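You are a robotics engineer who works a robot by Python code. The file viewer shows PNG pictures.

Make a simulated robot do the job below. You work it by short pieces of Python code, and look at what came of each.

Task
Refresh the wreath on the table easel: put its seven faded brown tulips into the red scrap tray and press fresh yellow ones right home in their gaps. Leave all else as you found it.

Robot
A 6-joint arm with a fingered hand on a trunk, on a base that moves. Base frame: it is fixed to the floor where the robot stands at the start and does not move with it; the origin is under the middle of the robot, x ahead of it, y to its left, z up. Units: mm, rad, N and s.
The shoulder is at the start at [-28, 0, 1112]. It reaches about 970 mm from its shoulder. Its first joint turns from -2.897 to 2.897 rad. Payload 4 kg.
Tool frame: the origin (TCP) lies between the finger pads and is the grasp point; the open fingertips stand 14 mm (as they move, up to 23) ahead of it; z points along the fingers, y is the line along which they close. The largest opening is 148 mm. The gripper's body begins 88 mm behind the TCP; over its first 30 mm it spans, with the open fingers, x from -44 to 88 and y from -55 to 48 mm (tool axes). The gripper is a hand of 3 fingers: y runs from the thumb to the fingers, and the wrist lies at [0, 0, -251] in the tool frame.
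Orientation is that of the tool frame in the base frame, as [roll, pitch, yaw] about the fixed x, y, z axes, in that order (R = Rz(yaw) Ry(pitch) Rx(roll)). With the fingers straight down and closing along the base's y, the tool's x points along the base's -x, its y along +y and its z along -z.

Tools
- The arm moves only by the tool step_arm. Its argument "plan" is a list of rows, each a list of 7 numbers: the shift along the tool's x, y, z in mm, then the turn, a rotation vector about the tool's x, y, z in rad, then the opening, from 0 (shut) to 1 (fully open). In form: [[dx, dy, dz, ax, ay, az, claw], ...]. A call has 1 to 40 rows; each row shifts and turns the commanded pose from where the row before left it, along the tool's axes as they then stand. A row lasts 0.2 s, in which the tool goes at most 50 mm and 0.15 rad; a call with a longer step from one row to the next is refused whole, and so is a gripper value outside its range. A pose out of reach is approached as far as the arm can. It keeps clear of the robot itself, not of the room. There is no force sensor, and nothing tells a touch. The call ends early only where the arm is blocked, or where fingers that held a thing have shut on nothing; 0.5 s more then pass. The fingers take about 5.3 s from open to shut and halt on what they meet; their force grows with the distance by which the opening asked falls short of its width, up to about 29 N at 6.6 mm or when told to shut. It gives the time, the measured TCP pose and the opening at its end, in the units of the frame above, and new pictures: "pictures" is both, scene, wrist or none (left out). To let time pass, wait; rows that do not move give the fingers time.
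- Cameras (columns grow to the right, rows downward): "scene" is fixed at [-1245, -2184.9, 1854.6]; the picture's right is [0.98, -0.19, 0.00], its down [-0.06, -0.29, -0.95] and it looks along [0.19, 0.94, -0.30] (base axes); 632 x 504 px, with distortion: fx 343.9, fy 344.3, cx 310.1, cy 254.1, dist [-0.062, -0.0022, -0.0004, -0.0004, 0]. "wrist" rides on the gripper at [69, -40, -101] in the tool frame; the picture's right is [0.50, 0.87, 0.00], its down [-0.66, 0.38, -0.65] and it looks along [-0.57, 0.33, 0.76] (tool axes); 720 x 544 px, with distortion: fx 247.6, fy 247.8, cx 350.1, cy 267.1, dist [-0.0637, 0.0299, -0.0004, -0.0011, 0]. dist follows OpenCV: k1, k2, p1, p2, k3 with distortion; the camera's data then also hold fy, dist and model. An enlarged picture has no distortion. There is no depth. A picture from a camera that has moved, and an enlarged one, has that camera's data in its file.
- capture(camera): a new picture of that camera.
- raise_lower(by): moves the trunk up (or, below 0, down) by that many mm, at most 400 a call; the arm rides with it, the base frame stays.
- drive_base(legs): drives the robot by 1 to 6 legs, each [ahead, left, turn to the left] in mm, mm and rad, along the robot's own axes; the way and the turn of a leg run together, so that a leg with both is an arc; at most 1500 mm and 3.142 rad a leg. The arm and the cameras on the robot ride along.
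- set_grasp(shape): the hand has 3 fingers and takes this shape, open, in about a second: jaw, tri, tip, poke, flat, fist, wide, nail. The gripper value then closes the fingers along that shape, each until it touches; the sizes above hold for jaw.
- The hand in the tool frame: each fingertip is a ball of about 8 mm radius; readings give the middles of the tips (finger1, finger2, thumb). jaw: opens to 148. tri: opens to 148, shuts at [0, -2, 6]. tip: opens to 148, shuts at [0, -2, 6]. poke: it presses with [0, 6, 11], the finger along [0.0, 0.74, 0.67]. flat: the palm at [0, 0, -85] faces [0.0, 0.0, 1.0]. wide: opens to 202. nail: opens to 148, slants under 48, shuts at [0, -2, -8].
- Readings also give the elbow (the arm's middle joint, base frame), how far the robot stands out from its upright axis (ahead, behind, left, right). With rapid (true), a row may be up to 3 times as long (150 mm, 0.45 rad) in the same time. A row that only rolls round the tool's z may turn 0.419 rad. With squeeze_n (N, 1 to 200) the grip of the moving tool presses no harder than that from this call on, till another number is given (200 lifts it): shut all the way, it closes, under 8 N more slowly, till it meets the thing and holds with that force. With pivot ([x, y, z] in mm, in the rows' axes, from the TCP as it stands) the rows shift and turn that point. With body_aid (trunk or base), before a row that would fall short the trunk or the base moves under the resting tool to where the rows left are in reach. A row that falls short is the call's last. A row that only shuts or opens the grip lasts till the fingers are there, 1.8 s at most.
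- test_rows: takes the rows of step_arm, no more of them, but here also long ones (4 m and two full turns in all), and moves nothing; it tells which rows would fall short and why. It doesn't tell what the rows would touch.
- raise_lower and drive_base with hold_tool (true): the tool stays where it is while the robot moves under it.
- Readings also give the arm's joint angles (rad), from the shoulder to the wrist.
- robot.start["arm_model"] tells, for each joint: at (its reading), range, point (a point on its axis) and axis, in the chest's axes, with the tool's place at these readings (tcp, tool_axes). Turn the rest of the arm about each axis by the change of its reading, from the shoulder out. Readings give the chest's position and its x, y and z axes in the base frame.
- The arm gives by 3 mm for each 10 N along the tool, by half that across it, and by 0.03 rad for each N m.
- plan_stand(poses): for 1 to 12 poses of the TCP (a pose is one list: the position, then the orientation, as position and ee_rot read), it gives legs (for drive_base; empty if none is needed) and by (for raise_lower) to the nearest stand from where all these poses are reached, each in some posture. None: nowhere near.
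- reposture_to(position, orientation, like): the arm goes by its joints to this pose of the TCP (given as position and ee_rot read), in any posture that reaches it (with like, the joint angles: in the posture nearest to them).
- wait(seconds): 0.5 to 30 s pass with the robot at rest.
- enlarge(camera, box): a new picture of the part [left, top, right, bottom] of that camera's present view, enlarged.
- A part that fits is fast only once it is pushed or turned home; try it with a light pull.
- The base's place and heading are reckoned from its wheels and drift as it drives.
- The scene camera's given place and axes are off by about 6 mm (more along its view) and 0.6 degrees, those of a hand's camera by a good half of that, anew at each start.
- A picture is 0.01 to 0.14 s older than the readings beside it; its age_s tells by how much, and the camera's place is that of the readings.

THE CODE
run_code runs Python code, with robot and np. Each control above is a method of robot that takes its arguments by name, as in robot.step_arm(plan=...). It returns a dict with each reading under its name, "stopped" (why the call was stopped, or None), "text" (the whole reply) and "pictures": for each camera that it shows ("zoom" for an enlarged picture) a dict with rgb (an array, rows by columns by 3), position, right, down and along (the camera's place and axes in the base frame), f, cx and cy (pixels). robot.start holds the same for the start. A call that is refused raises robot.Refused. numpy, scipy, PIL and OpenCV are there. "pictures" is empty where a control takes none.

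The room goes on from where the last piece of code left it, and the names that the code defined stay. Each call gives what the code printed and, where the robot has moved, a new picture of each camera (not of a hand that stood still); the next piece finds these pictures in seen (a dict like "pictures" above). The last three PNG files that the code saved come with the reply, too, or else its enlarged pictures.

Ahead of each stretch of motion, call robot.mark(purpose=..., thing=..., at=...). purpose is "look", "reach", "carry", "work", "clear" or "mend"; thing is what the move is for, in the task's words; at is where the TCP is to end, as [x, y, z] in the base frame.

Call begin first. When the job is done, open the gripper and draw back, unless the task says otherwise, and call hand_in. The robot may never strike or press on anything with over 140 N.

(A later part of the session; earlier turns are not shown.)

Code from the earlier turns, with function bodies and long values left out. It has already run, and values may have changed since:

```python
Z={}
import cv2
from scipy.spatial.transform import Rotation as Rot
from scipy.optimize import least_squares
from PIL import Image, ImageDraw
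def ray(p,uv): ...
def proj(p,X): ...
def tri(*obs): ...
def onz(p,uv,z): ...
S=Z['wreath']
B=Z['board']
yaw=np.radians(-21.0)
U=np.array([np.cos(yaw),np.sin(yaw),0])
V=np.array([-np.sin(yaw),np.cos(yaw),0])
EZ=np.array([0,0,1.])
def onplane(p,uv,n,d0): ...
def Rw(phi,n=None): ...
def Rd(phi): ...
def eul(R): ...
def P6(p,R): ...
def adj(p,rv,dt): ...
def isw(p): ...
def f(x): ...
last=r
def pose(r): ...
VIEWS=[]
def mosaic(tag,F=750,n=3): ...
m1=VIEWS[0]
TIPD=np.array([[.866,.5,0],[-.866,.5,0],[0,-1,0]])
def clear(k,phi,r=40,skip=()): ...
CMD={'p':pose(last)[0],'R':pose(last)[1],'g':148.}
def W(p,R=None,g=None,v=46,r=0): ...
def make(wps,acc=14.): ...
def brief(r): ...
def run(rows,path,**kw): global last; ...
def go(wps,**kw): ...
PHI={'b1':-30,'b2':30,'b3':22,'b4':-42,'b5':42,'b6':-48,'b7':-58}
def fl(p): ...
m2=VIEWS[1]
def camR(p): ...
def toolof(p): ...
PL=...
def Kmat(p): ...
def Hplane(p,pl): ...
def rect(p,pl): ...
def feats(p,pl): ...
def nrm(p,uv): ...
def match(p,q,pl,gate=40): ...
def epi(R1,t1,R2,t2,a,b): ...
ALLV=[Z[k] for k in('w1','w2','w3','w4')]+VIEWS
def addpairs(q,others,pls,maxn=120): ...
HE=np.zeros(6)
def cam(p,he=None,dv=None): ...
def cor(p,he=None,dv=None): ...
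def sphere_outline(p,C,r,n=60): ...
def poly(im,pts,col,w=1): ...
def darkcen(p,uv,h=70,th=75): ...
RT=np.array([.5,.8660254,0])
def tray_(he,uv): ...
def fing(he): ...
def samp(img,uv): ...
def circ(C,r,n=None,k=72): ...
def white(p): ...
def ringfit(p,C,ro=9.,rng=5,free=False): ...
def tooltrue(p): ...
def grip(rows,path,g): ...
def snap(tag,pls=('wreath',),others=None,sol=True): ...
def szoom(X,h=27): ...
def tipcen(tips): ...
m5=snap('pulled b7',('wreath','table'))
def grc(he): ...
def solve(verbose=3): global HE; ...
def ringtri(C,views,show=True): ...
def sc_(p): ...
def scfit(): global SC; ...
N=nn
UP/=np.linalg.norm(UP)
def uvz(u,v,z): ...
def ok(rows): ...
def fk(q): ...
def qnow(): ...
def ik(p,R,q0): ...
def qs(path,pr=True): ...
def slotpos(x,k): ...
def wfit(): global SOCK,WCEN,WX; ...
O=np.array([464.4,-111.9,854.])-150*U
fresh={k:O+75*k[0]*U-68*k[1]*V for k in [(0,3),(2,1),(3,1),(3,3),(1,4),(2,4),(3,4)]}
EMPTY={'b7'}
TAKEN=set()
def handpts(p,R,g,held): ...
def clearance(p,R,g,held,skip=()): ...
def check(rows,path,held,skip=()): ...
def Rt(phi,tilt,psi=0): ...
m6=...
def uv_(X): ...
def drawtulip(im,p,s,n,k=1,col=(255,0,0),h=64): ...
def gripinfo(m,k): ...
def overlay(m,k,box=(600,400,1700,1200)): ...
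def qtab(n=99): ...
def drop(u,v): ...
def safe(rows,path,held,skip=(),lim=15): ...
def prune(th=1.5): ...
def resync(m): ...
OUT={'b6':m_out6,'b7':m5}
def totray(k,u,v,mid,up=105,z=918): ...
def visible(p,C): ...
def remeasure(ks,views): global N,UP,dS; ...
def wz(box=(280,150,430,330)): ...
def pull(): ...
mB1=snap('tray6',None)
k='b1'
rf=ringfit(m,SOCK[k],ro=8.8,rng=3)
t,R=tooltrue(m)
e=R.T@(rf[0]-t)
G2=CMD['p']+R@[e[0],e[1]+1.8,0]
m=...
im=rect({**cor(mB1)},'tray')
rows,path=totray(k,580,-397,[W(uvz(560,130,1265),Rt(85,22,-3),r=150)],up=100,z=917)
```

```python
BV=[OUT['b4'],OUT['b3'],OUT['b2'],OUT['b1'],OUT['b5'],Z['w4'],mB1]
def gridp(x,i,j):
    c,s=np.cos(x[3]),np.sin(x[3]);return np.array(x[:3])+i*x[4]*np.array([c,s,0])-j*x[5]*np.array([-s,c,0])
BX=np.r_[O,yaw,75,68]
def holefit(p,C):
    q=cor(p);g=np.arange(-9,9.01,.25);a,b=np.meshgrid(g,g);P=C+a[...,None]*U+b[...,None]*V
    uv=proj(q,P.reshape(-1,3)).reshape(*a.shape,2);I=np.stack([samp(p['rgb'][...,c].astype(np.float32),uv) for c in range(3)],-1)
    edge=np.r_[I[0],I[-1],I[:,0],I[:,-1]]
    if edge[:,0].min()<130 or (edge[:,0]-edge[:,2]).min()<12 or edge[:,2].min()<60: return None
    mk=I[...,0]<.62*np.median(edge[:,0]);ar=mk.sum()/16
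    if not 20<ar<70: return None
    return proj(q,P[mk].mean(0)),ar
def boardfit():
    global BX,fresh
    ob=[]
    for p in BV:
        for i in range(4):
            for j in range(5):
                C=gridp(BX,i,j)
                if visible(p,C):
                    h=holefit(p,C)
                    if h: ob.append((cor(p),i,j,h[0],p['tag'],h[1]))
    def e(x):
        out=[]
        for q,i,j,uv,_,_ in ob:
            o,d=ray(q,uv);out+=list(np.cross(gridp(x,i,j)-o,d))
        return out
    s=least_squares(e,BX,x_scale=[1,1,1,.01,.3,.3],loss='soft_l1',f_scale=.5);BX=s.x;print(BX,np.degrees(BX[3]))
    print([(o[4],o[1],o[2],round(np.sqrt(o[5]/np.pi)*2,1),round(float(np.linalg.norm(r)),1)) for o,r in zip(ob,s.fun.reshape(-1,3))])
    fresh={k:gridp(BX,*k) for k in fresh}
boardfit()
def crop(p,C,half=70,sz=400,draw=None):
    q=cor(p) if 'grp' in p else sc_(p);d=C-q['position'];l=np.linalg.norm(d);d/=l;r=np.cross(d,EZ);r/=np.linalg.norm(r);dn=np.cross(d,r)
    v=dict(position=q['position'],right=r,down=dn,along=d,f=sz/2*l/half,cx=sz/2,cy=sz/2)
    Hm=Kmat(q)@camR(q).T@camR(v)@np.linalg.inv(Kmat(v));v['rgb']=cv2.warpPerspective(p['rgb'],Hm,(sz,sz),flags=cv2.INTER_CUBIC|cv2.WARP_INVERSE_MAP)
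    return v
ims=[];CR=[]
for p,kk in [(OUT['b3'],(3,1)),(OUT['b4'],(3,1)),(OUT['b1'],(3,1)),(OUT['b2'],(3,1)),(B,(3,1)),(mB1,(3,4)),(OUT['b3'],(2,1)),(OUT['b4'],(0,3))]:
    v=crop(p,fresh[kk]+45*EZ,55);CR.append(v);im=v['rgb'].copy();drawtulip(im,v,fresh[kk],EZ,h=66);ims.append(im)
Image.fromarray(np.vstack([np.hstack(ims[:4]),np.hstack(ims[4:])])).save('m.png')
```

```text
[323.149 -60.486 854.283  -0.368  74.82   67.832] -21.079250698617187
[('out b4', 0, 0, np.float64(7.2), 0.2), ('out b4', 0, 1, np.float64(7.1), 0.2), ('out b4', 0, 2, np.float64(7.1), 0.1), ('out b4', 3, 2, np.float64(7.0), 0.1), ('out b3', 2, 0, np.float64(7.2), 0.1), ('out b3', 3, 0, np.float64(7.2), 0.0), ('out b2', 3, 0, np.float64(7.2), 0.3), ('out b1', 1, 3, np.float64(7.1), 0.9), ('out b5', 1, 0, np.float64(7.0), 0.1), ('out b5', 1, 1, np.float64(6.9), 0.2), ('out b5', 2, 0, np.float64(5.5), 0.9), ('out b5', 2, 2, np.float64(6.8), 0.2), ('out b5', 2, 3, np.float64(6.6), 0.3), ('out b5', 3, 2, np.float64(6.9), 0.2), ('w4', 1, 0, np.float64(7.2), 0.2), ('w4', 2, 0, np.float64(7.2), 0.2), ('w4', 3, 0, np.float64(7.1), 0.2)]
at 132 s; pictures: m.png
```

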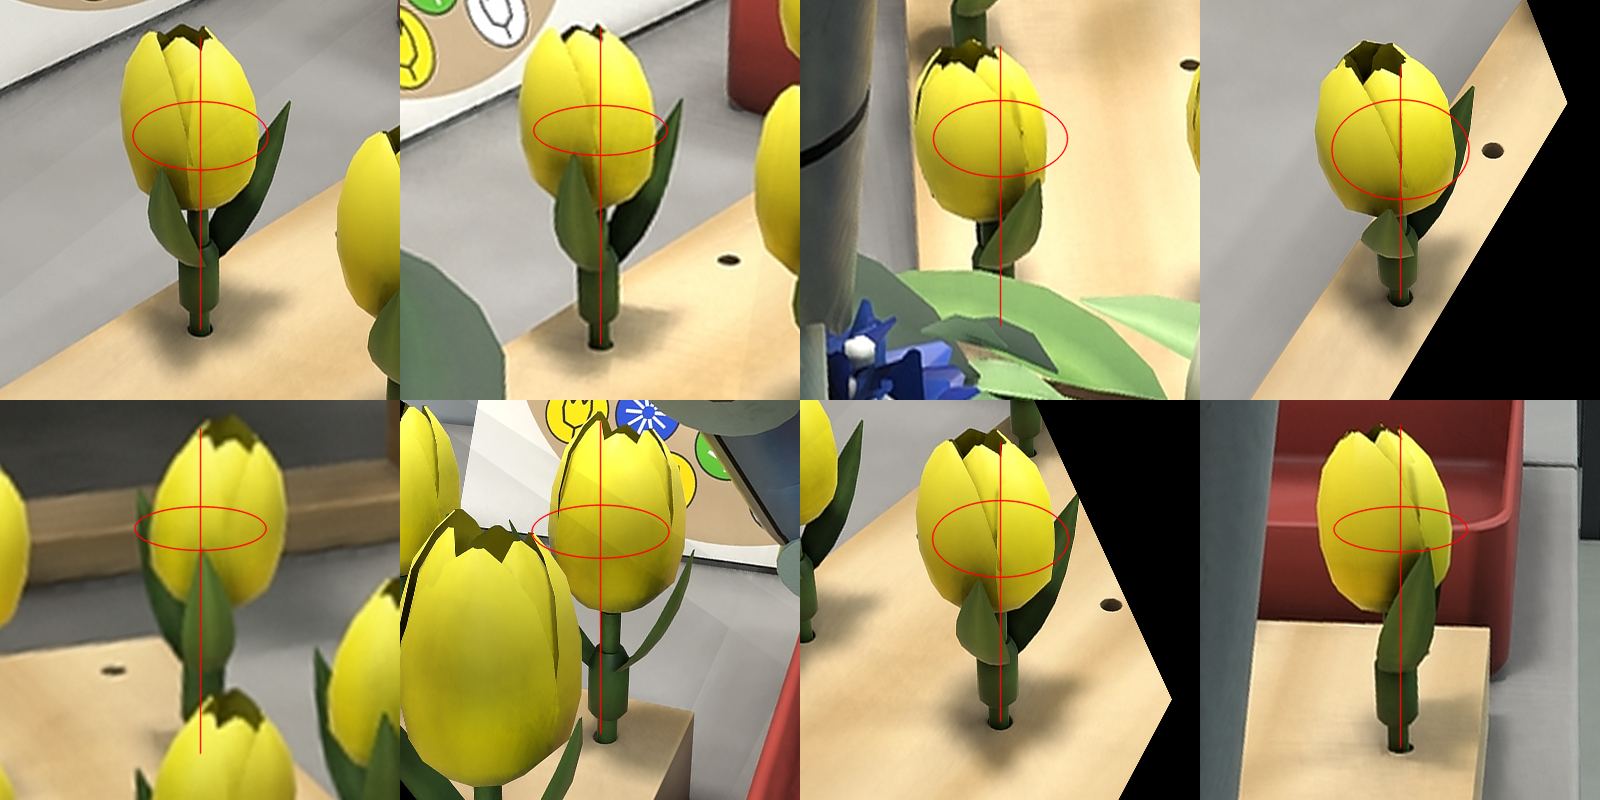

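```python
def rel(X,o): d=X-o;return np.array([d@U,d@V,d[2]]).round(1),round(np.degrees(np.arctan2(d@V,d@U-4)))
o=fresh[(3,1)]
c5=dict(CR[5]);c5['position']=c5['position']+fresh[(3,1)]-fresh[(3,4)]
for n_,ob in {'A':[(CR[0],(291,100)),(CR[1],(283,98)),(CR[3],(273,86)),(CR[4],(138,90))],'B':[(CR[0],(161,168)),(CR[1],(174,152)),(CR[2],(240,180)),(CR[3],(190,211))],'C':[(CR[4],(205,150)),(c5,(293,150))],
  'head':[(CR[0],(189,118)),(CR[1],(187,118)),(CR[2],(181,130)),(CR[3],(186,128)),(CR[4],(220,110)),(c5,(218,112))],'neck':[(CR[0],(198,222)),(c5,(211,225)),(CR[2],(191,228))],
  'top':[(CR[0],(183,38)),(CR[1],(182,32)),(CR[2],(170,52)),(CR[3],(175,57)),(CR[4],(228,25)),(c5,(219,24))]}.items():
    X,e=tri(*ob);print(n_,rel(X,o),e)
for phi in (60,75,90,105): print(phi,[round(np.degrees(np.arctan2((Rd(phi)@d)@V,(Rd(phi)@d)@U))) for d in TIPD])
remeasure(['b7','b6','b5','b4','b3','b2','b1','Wl','t1','t2','Wr','Wf','c2','Y','c4'],[v for v in ALLV if v is not m6])
```

```text
A (array([-19.6, -10.4,  81. ]), -156) [2.4, 4.5, 6.1, 2.8]
B (array([-8.8, 23.5, 69.2]), 119) [0.4, 0.2, 0.7, 0.2]
C (array([ -9. , -27.3,  68.9]), -116) [0.8, 0.8]
head (array([ 5.3, -1.5, 68.8]), -48) [0.5, 1.3, 1.1, 0.6, 2.1, 1.6]
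neck (array([ 2.8, -1.8, 35.3]), -124) [0.3, 0.8, 1.0]
top (array([ 7.6, -1.4, 92.8]), -22) [1.3, 1.2, 0.4, 0.7, 2.5, 1.0]
60 [90, -30, -150]
75 [75, -45, -165]
90 [60, -60, -180]
105 [45, -75, 165]
b7 [ 0.7 -0.2 -0.5] [0.1, 0.1, 0.2, 0.2, 0.1, 0.1, 0.1, 0.1, 0.5, 0.3, 0.3] 60
b6 [ 0.3 -0.1 -0.6] [0.2, 0.2, 0.0, 0.1, 0.2, 0.1, 0.2, 0.4, 0.2, 0.2, 0.1] 71
b5 [ 0.  -0.3 -0.8] [0.1, 0.1, 0.1, 0.1, 0.2, 0.3, 0.5, 0.2, 0.5] 70
b4 [-0.2 -0.9 -1. ] [0.1, 0.0, 0.0, 0.0] 42
b2 [-0.3 -2.3 -0.1] [0.1, 0.0, 0.1, 0.2, 0.2, 0.2] 36
b1 [ 0.9 -1.3  0.3] [0.1, 0.1, 0.4, 0.2, 0.1] 58
Wl [ 0.5 -0.2 -0.6] [0.2, 0.1, 0.2, 0.2, 0.1, 0.1, 0.1, 0.2, 0.2, 0.5, 0.3, 0.4] 75
t1 [-1.4 -1.6  0.7] [0.3, 0.2, 0.1, 0.1] 24
t2 [ 0.6 -0.  -0.6] [0.1, 0.0, 0.1, 0.1, 0.1] 47
Wr [ 0.5 -1.  -0.5] [0.0, 0.1, 0.1, 0.0, 0.8, 0.6, 0.4] 73
Wf [ 0.1 -1.8 -1.6] [0.1, 0.0, 0.1] 6
c2 [ 0.  -0.2 -1.1] [0.1, 0.2, 0.2, 0.2, 0.2] 62
Y [ 0.4 -1.5  0.1] [0.2, 0.2, 0.1, 0.1, 0.4, 0.5, 0.3] 79
c4 [ 0.2 -1.6  0.2] [0.1, 0.3, 0.2, 0.1, 0.1, 0.2, 0.3] 69
[-0.38   0.146  0.914] 24.001582187960395 -20.9831825764441
[877.687 372.662 188.771 140.84   -0.   ] [ 0.2  0.1 -0.1  0.1  0.  -0.1  0.1  0.1 -0.2 -0.3 -0.1  0.4 -0.1  0.2  0.1  0.1 -0.2 -0.2 -0.   0.  -0.4  0.  -0.1 -0.1 -0.2  0.1  0.4 -0.  -0.1 -0.1  0.1
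 -0.2  0.3  0.1  0.1  0.  -0.   0.1 -0.1]
at 132 s; pictures: none, as the robot has not moved
```

```python
CH=np.array(last['chest position'])
RB=Rt(90,-2.0)   # hand follows the fresh tulips' slight lean
NB=-RB[:,2]
fk_=(1,4);GB=fresh[fk_]+5.3*U-0.5*V+72.5*EZ
rows,path=make([W(uvz(500,-320,1050),Rt(86,14,-10),g=48,r=50),W(GB+115*NB,RB,r=45,v=35),W(GB+48*NB,v=22)])
robot.mark(purpose='reach',thing='fresh yellow tulip',at=fl(GB))
if safe(rows,path,False):
    run(rows,path)
    m=snap('pre f14',('board',),others=[OUT['b1'],OUT['b4']],sol=False);prune()
    im=m['rgb'].copy()
    for kk in fresh:
        if visible(m,fresh[kk]): poly(im,proj(cor(m),circ(fresh[kk],3.6,EZ)),(255,0,0));poly(im,proj(cor(m),circ(fresh[kk]+4.8*U-.5*V+67*EZ,18,EZ)),(255,0,0))
    Image.fromarray(im[100:1100,400:1900]).save('m.png')
```

```text
12 rows; q min [ 1.08  0.21  1.6   0.14  0.57 -1.63] max [ 1.23  0.62  2.04  0.85  0.94 -0.81]
[(95, '(2, 4)'), (103, '(2, 4)'), (104, '(3, 4)'), (105, '(3, 4)'), (101, '(2, 4)'), (87, '(2, 4)'), (79, '(2, 4)'), (73, '(1, 4)'), (59, '(1, 4)'), (41, '(1, 4)'), (23, '(1, 4)'), (15, '(1, 4)')]
t 135.1 stopped None pos [ 301.7 -344.7  973.5] err(tool) [-1.1  0.5  1.2] [-0.005  0.001 -0.001] w 47.1 tips [[26.9, 16.7, 6.3], [-27.9, 15.4, 6.3], [0.1, -31.7, 5.8]] q [1.084, 0.279, 0.0, 2.039, 0.154, 0.784, -0.829] chest [65.1, 23.6, 1116.6]
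cam-derived minus cmd (tool) [-1.925  0.177  1.742] [-6.635 -0.002 -1.104]
at 135 s; pictures: scene, wrist, m.png
```

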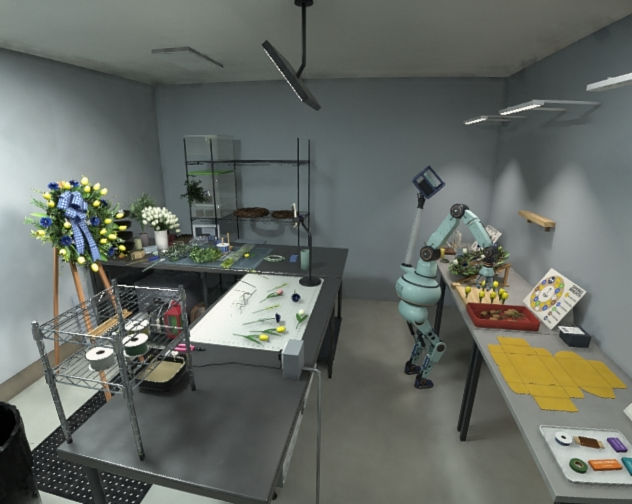

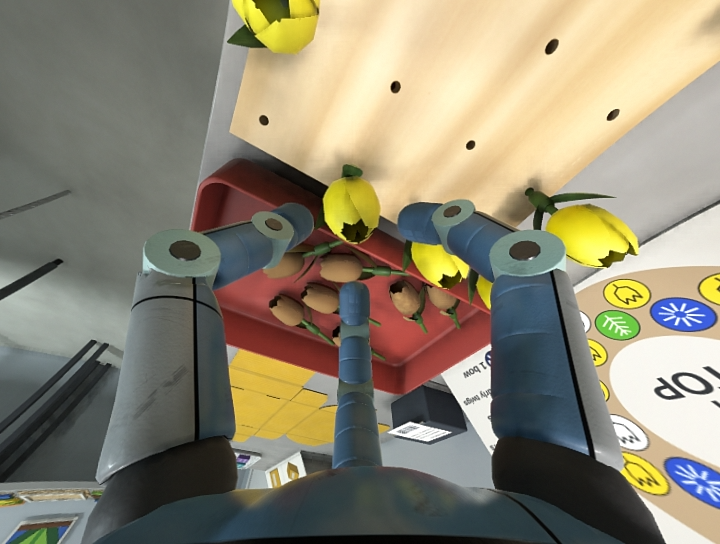

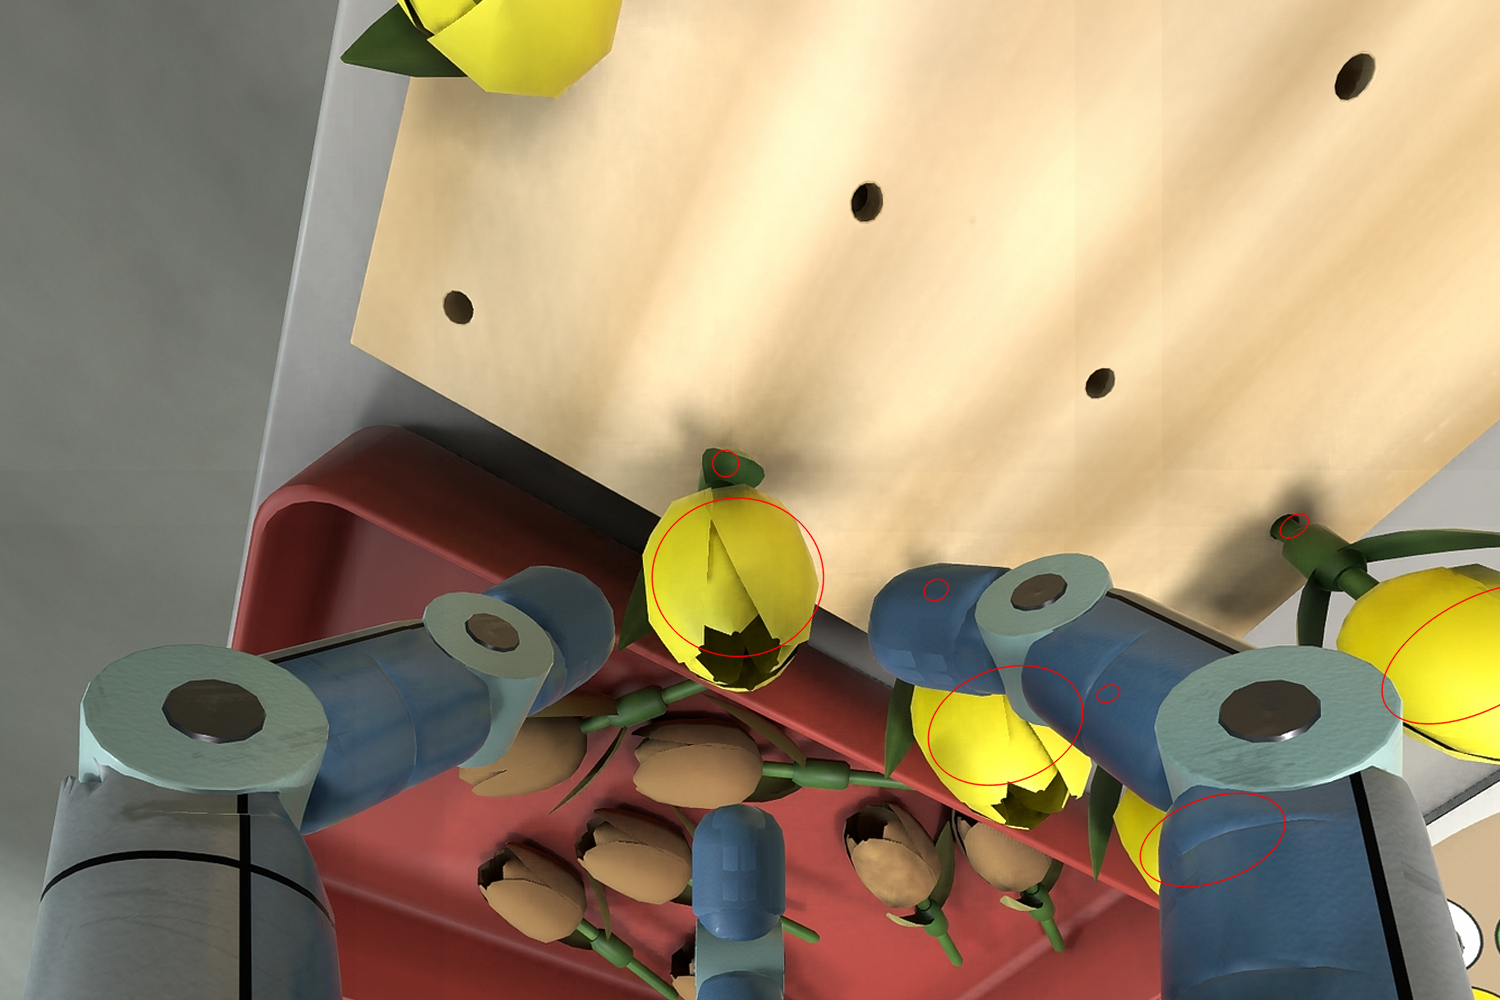

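```python
def boardoff(p):
    out=[]
    for i in range(4):
        for j in range(5):
            C=gridp(BX,i,j)
            if visible(p,C):
                h=holefit(p,C)
                if h: out.append(onz(cor(p),h[0],BX[2])-C)
    print('hole offsets',[uv_(o)[:2] for o in out]);return np.median(out,0) if out else np.zeros(3)
bo=boardoff(m);mf14=m
hd=onz(cor(m),(1131,685),BX[2]+69)-fresh[fk_]-bo;print('head rel hole',uv_(hd))
t,R=tooltrue(m);OFF=t-CMD['p']
GB=fresh[fk_]+bo+4.8*U-0.3*V+72.5*EZ
rows,path=make([W(GB-OFF,v=14)])
run(*grip(rows,path,0),squeeze_n=28)
m=snap('grip f14',None);boardoff(m)
t,R=tooltrue(m);tc=tipcen(m['tips']);print(tc,uv_(t+R@[tc[0],tc[1],5.7]-fresh[fk_]-bo),'hole in tool',R.T@(fresh[fk_]+bo-t))
Image.fromarray(m['rgb'][400:1200,600:1700]).save('m.png')
Image.fromarray(szoom(GB,24)['rgb']).resize((1264,1008),Image.LANCZOS).save('s.png')
```

```text
hole offsets [array([-0.9, -1. ]), array([-1.4, -1.5]), array([-1.9, -2. ]), array([-1.9, -1.5]), array([-2.4, -2. ])]
head rel hole [ 5.3  0.9 69. ]
t 137.7 stopped None pos [ 299.2 -342.6  929.3] err(tool) [-0.5  1.4 -0.8] [-0.005  0.001 -0.001] w 32.1 tips [[18.4, 11.5, 5.4], [-18.9, 11.4, 4.7], [-0.2, -22.4, 5.2]] q [1.072, 0.36, 0.0, 2.082, 0.175, 0.66, -0.846] chest [65.1, 23.6, 1116.6]
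cam-derived minus cmd (tool) [ 0.337  0.547 -0.791] [-5.411  0.861 -1.411]
hole offsets [array([-1.5, -0.5]), array([-1.5, -0.4]), array([-1.4, -0.2]), array([-1.3, -0.3]), array([-1.2, -0.1])]
[-0.218 -0.337 22.063] [ 4.8  1.7 69.3] hole in tool [-2.023 -3.046 75.139]
at 138 s; pictures: scene, wrist, m.png, s.png
```

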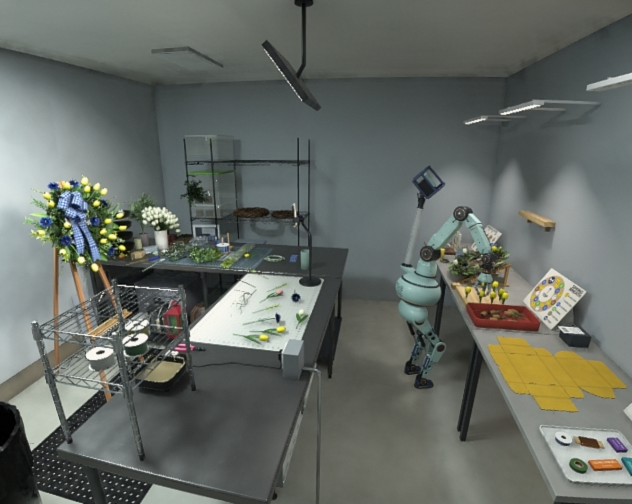

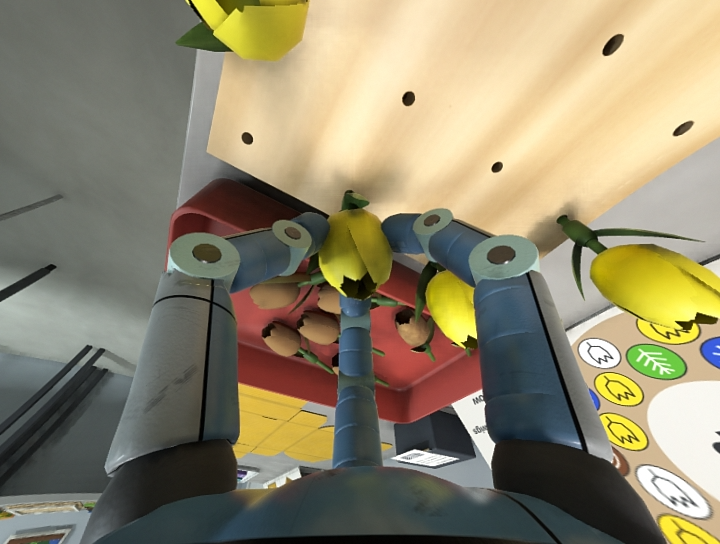

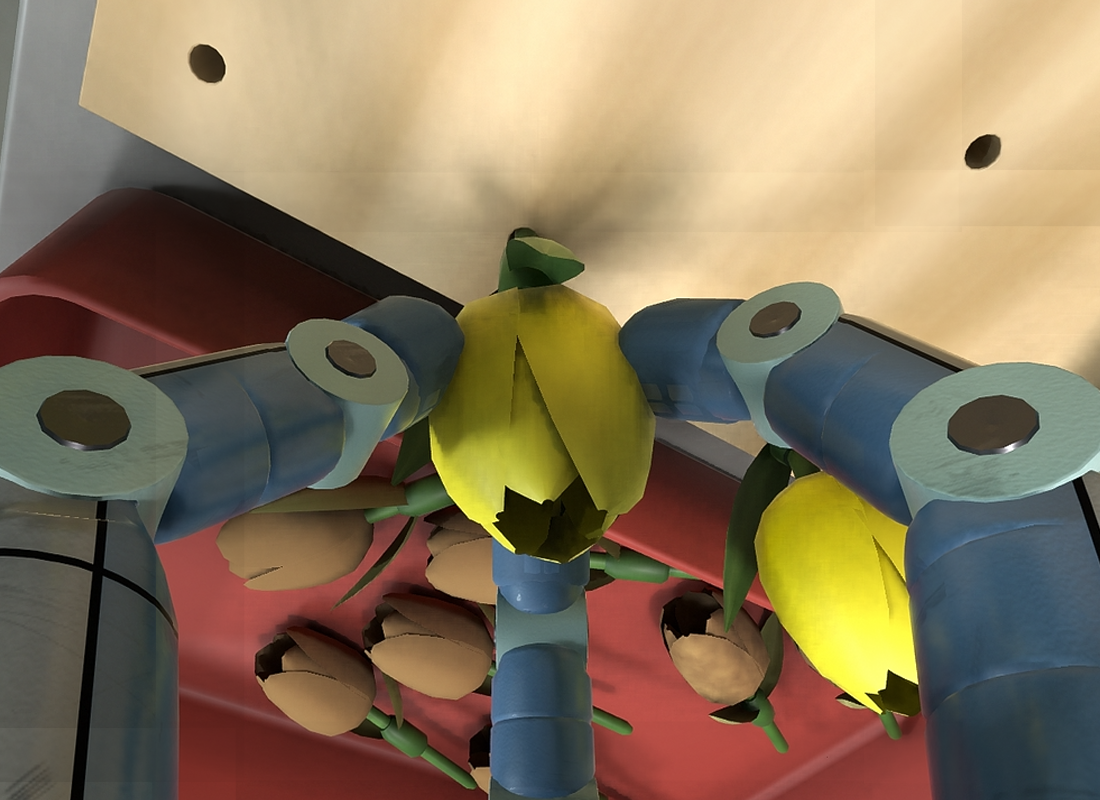

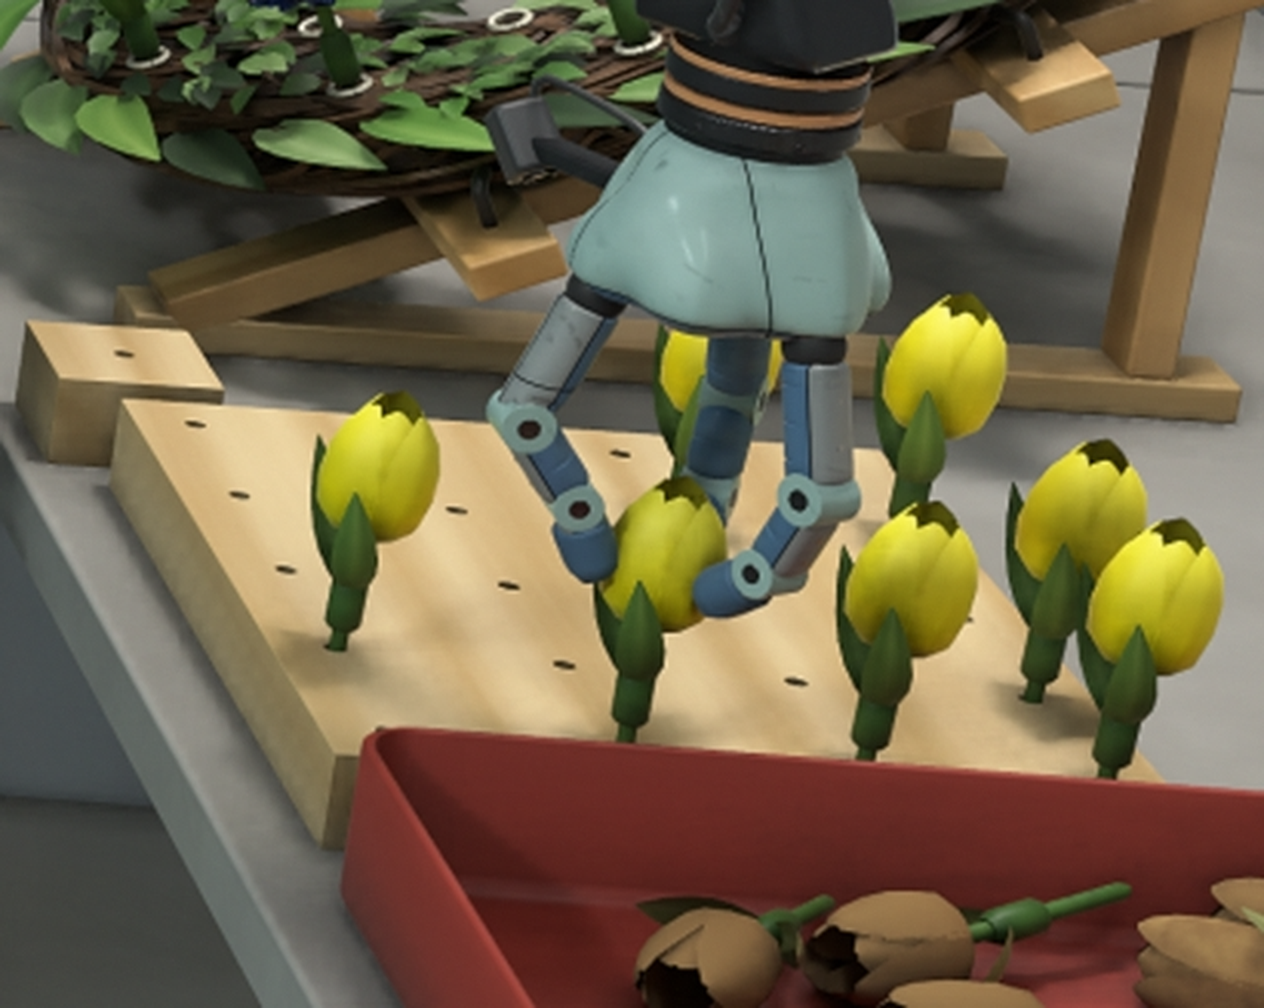

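```python
mg14=m
k='b2'
robot.mark(purpose='carry',thing='fresh yellow tulip to its gap in the wreath',at=fl(SOCK[k]+70*N))
r=go([W(CMD['p']+28*NB,v=8),W(CMD['p']+60*NB,v=16)])
m=snap('lift f14',None);print(tipcen(m['tips']))
Image.fromarray(m['rgb'][500:1000,900:1400]).resize((1000,1000),Image.LANCZOS).save('m.png')
z=szoom(GB+30*EZ,24);Image.fromarray(z['rgb']).resize((1264,1008),Image.LANCZOS).save('s.png')
```

```text
t 139.6 stopped None pos [ 300.7 -341.5  986.4] err(tool) [1.1 0.4 2.1] [-0.001 -0.001 -0.003] w 32.0 tips [[18.4, 11.5, 5.4], [-18.9, 11.4, 4.7], [0.5, -23.0, 5.2]] q [1.084, 0.253, 0.0, 2.033, 0.141, 0.817, -0.817] chest [65.2, 23.6, 1116.6]
cam-derived minus cmd (tool) [0.087 1.657 2.858] [-0.704 -1.332 -1.48 ]
[-0.217 -0.734 22.277]
at 140 s; pictures: scene, wrist, m.png, s.png
```

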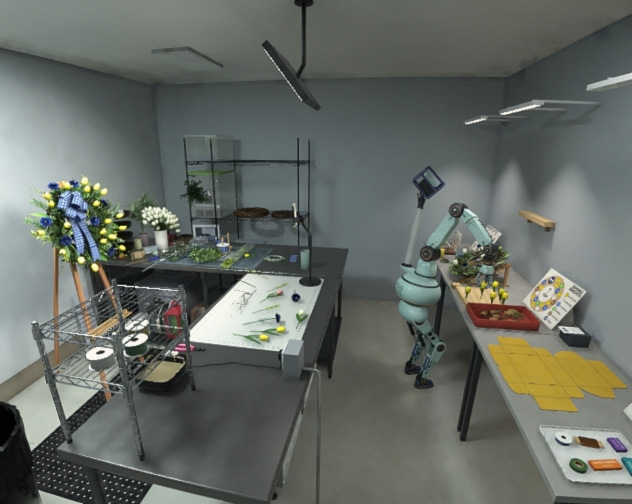

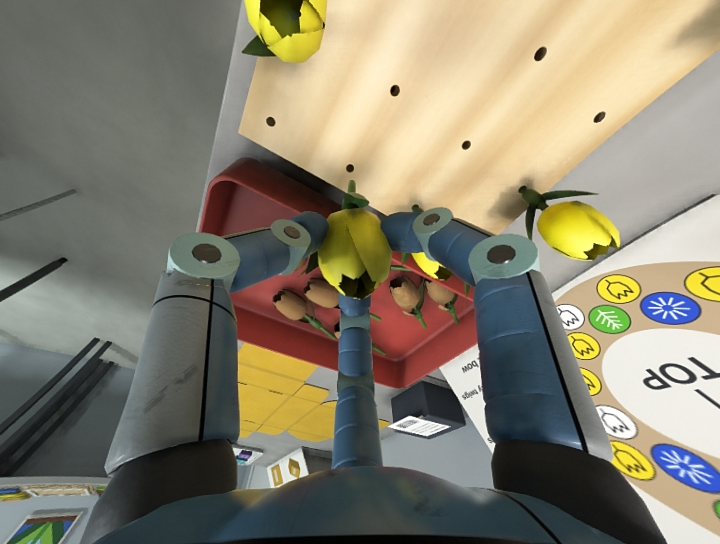

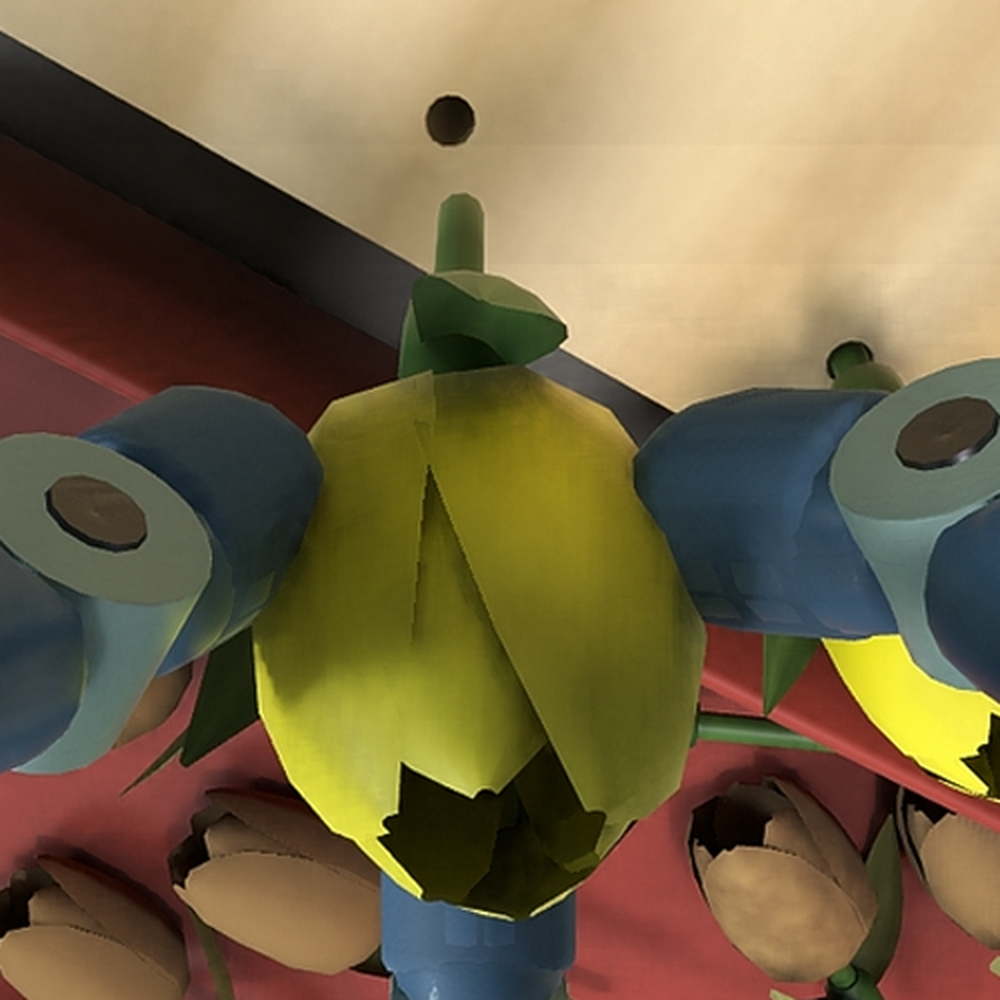

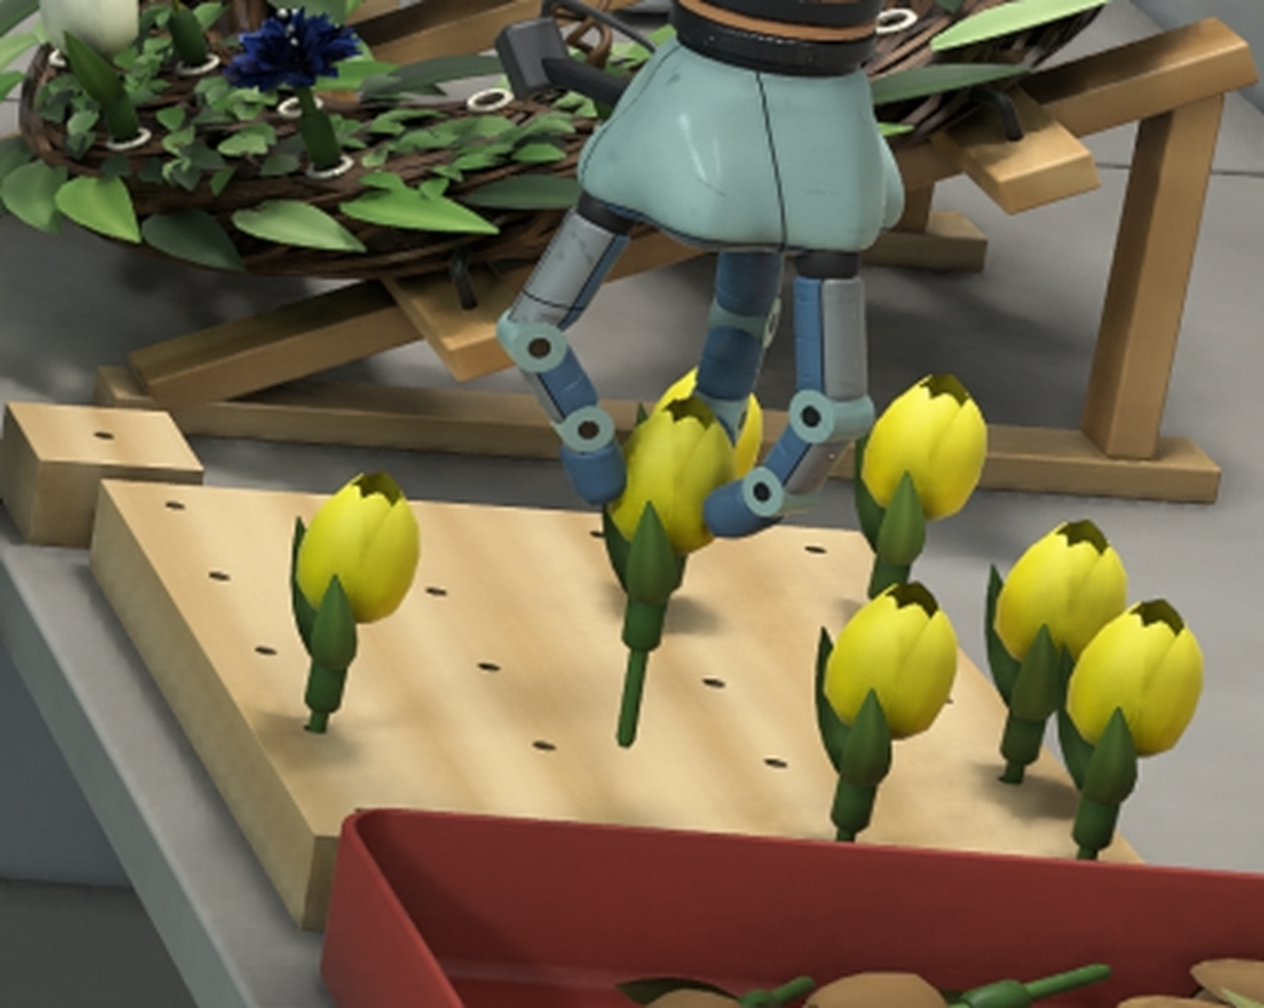

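```python
ml14=m
h2=lambda a,b:((a+.5)/2-.5,(b+.5)/2-.5)
SOBS=[(S,(281,158),SOCK['b7']),(S,(199,188),SOCK['Wl']),(S,(456,241),SOCK['b2']),(Z['p7'],h2(722,760),SOCK['b7']),(z,h2(488,99),SOCK['b3']),(z,h2(893,21),SOCK['b2'])]+[(z,h2(*uv),gridp(BX,*ij)) for uv,ij in[((175,505),(0,0)),((219,576),(0,1)),((266,650),(0,2)),((436,591),(1,1)),((489,666),(1,2)),((544,745),(1,3)),((714,683),(2,2)),((775,763),(2,3)),((815,549),(3,0))]]
scfit();bo=boardoff(m)
cm=cor(m);cm['position']=cm['position']-bo;t,R=tooltrue(m);t=t-bo
X,e=tri((cm,(1130.5,606)),(sc_(z),h2(625,744)));print('tip',R.T@(X-t),e)
o,d=ray(sc_(z),h2(638,647));print('collar bottom z',(R.T@(o+d*((X-o)@V)/(d@V)-t)))
def tiptool(uv,zt):
    o,d=tray_(HE,uv);return o+d*(zt-o[2])/d[2]
print(tiptool((1130.5,606),100),tiptool((1129.5,632),80), tiptool((1130.5,606),100)[:2]@RT[:2],tiptool((1129.5,632),80)[:2]@RT[:2])
bo2=boardoff(mg14);t,R=tooltrue(mg14);print('hole in tool at grip',R.T@(fresh[fk_]+bo2-t))
for kk,uv,zt in [('b1',(1127.5,613),92.5),('b4',(1128,618),92),('b3',(1130,617),95)]: print(kk,tiptool(uv,zt))
```

```text
[ 0.004 -0.004  0.004 -2.232  0.573 -0.991] [-0.  -0.9  0.1 -0.1  0.4 -0.5 -0.   0.2  0.3  0.8 -0.5  0.2  0.   0.2  0.1  0.1 -0.1  0.2  0.   0.  -0.2  0.1 -0.1  0.2 -0.2 -0.3  0.  -0.2 -0.  -0.2]
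hole offsets [array([ 0.3, -0.8]), array([-0.1, -1. ]), array([-0.6, -1.4]), array([-0.6, -0.9]), array([-1.2, -1.3])]
tip [-0.765 -0.61  99.935] [0.3, 0.3]
collar bottom z [-0.808 -3.119 64.702]
[ -0.885  -0.289 100.   ] [ 0.26  -1.449 80.   ] -0.692814121145814 -1.1249806238451072
hole offsets [array([-1.5, -0.5]), array([-1.5, -0.4]), array([-1.4, -0.2]), array([-1.3, -0.3]), array([-1.2, -0.1])]
hole in tool at grip [-0.583 -2.54  75.125]
b1 [-0.289 -1.597 92.5  ]
b4 [-1.175 -0.94  92.   ]
b3 [-1.751  0.013 95.   ]
at 140 s; pictures: none, as the robot has not moved
```

```python
TAKEN.add(fk_)
def Rins(k,sd):
    sd=np.array(sd)/np.linalg.norm(sd);return Rw(PHI[k])@Rot.from_rotvec(np.cross(sd,[0,0,1])).as_matrix()
TIP=np.array([-.8,-.4,100]);SD=[-.005,.028,1]
RI=Rins(k,SD);print(RI@SD,-N)
def attip(h): return SOCK[k]+h*N-RI@TIP
rows,path=make([W(CMD['p']+110*EZ,r=50),W(uvz(510,60,1205),Rt(50,14),r=120),W(attip(125),RI,r=35,v=36),W(attip(50),v=28),W(attip(14),v=16)])
if safe(rows,path,True):
    run(rows,path)
    m=snap('pre-ins '+k,('wreath',),others=[m1,OUT[k],OUT['b3']]);prune()
    def insinfo(m,uv=None,zt=100):
        rf=ringfit(m,SOCK[k],ro=8.8,rng=4);t,R=tooltrue(m);ring=R.T@(rf[0]-t);d=t+R@TIP-rf[0]
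        print('ring score',round(rf[2]),'ring-model',(rf[0]-SOCK[k]).round(1),'ring in tool',ring.round(1),'tip rel ring (UP,V,N)',np.array([d@UP,d@V,d@N]).round(1),'tipcen',tipcen(m['tips']).round(1))
        im=cv2.resize(m['rgb'][500:1000,900:1400],None,fx=2,fy=2,interpolation=cv2.INTER_CUBIC);f=lambda P:(proj(cor(m),P)-[900,500]+.5)*2-.5
        poly(im,f(circ(rf[0],8.8)),(255,0,0));poly(im,f(circ(t+R@TIP,2.7)),(255,0,255));poly(im,f(np.array([rf[0],rf[0]+30*N])),(0,255,255))
        z=szoom(SOCK[k]+50*N,16);m['scene']=z;s=cv2.resize(z['rgb'],None,fx=2,fy=2,interpolation=cv2.INTER_CUBIC)[:1000,200:1000]
        Image.fromarray(np.hstack([im,s])).save('m.png');return d
    d=insinfo(m)
```

```text
[ 0.38  -0.146 -0.914] [ 0.38  -0.146 -0.914]
20 rows; q min [-0.07 -0.22  1.85 -0.26  0.73 -0.83] max [ 1.11  0.23  2.02  0.14  1.12 -0.49]
[(46, '(2, 4)'), (50, '(2, 4)'), (54, '(2, 4)'), (70, '(2, 4)'), (88, '(2, 4)'), (115, '(2, 4)'), (117, '(2, 1)'), (115, '(2, 1)'), (128, '(2, 1)'), (140, 't1'), (118, 't1'), (101, 't1'), (89, 't1'), (75, 'Wr'), (56, 'c4'), (40, 'c4'), (36, 'c4'), (35, 'c4'), (32, 'c4'), (32, 'c4')]
t 144.1 stopped None pos [ 586.2   -6.1 1119.4] err(tool) [0.6 0.6 1.5] [-0.004  0.003 -0.003] w 32.9 tips [[19.4, 10.1, 5.1], [-18.5, 10.1, 4.9], [-0.6, -24.3, 4.9]] q [-0.03, -0.033, 0.0, 1.95, -0.257, 0.733, -0.492] chest [65.1, 23.6, 1116.6]
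HE [6.65  2.371 2.507] [-4.978 -0.353  8.012] sd [0.632 0.764 0.724] [0.183 0.174 1.444]
22 regrip b1 [-0.2  0.4  0.6] [-0.2 -0.3  0.1]
23 out b1 [ 0.2 -0.4  0. ] [0.3 0.1 0.2]
27 pre-ins b2 [-0.1  0.5 -0.2] [-0.2  0.1 -1.1]
pairs [(1, 27, 32, 0.54), (17, 27, 26, 0.68)]
cam-derived minus cmd (tool) [-0.303  0.671 -0.587] [-1.843  0.475 -2.502]
ring score 148 ring-model [-0.1 -0.9  0.1] ring in tool [ -1.9  -1.2 113.7] tip rel ring (UP,V,N) [-0.3  1.5 13.6] tipcen [ 0.4 -1.9 22.4]
at 144 s; pictures: scene, wrist, m.png
```

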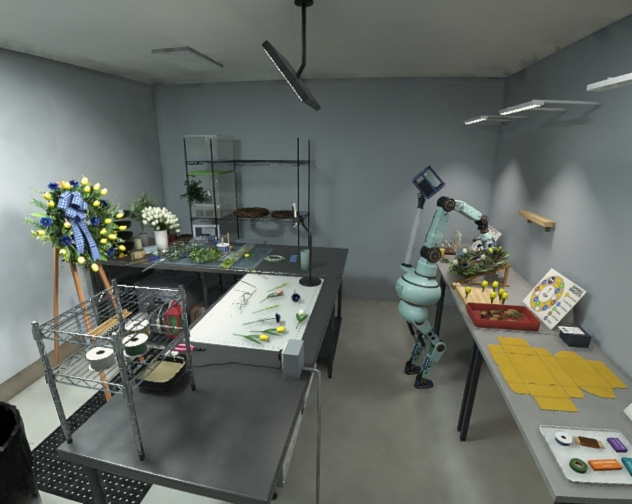

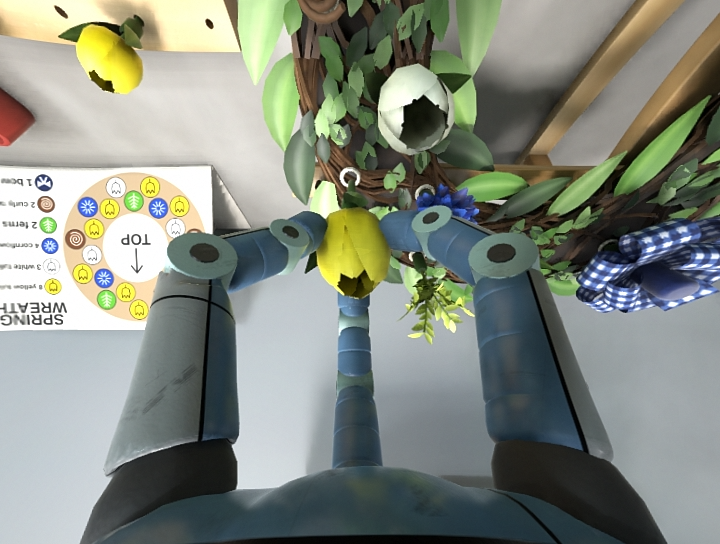

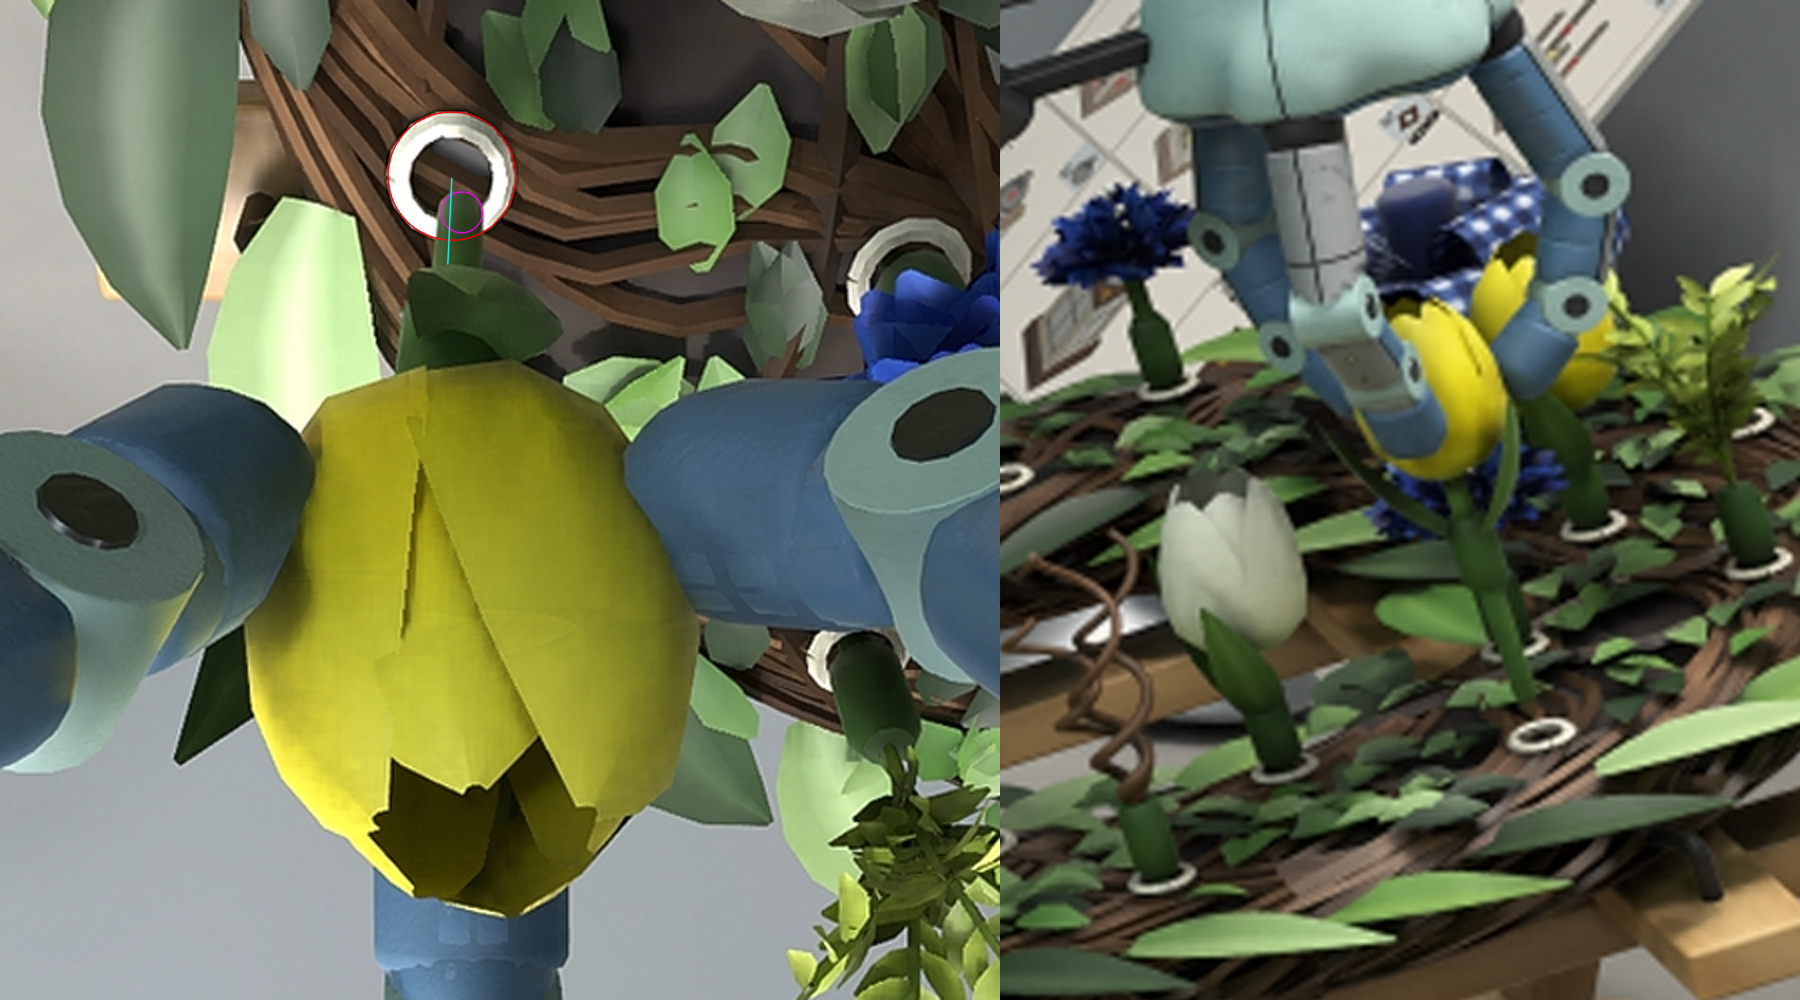

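```python
lat=d-N*(d@N);P0=CMD['p']-d   # commanded TCP that puts the tip in the ring's middle
robot.mark(purpose='work',thing='fresh yellow tulip into its gap',at=fl(P0-33*N))
r=go([W(P0+6*N,v=5),W(P0-11*N,v=5)])
m=snap('in10 '+k,('wreath',),others=[VIEWS[-1],OUT[k]]);prune();d=insinfo(m)
```

```text
t 145.5 stopped None pos [ 594.4   -9.6 1098.2] err(tool) [ 1.9  1.2 -0.2] [-0.004  0.    -0.001] w 32.9 tips [[19.4, 10.1, 5.1], [-18.5, 10.1, 4.9], [-0.6, -24.3, 4.9]] q [-0.017, 0.007, 0.0, 1.967, -0.267, 0.672, -0.483] chest [65.0, 23.6, 1116.6]
HE [6.675 2.391 2.502] [-4.968 -0.363  7.917] sd [0.631 0.757 0.707] [0.183 0.173 1.441]
23 out b1 [ 0.1 -0.4  0. ] [0.3 0.1 0.2]
27 pre-ins b2 [ 0.7  1.  -0.5] [ 0.5  0.4 -1.5]
28 in10 b2 [-0.4 -0.1 -0.3] [-0.5  0.3  0.1]
pairs [(27, 28, 120, 0.28), (19, 28, 120, 0.21)]
cam-derived minus cmd (tool) [ 1.117  0.76  -0.563] [-1.995  2.522 -2.086]
ring score 107 ring-model [ 0.1 -0.3  0.1] ring in tool [-1.9 -0.4 90.3] tip rel ring (UP,V,N) [-1.1  0.3 -9.7] tipcen [ 0.4 -1.9 22.4]
at 146 s; pictures: scene, wrist, m.png
```

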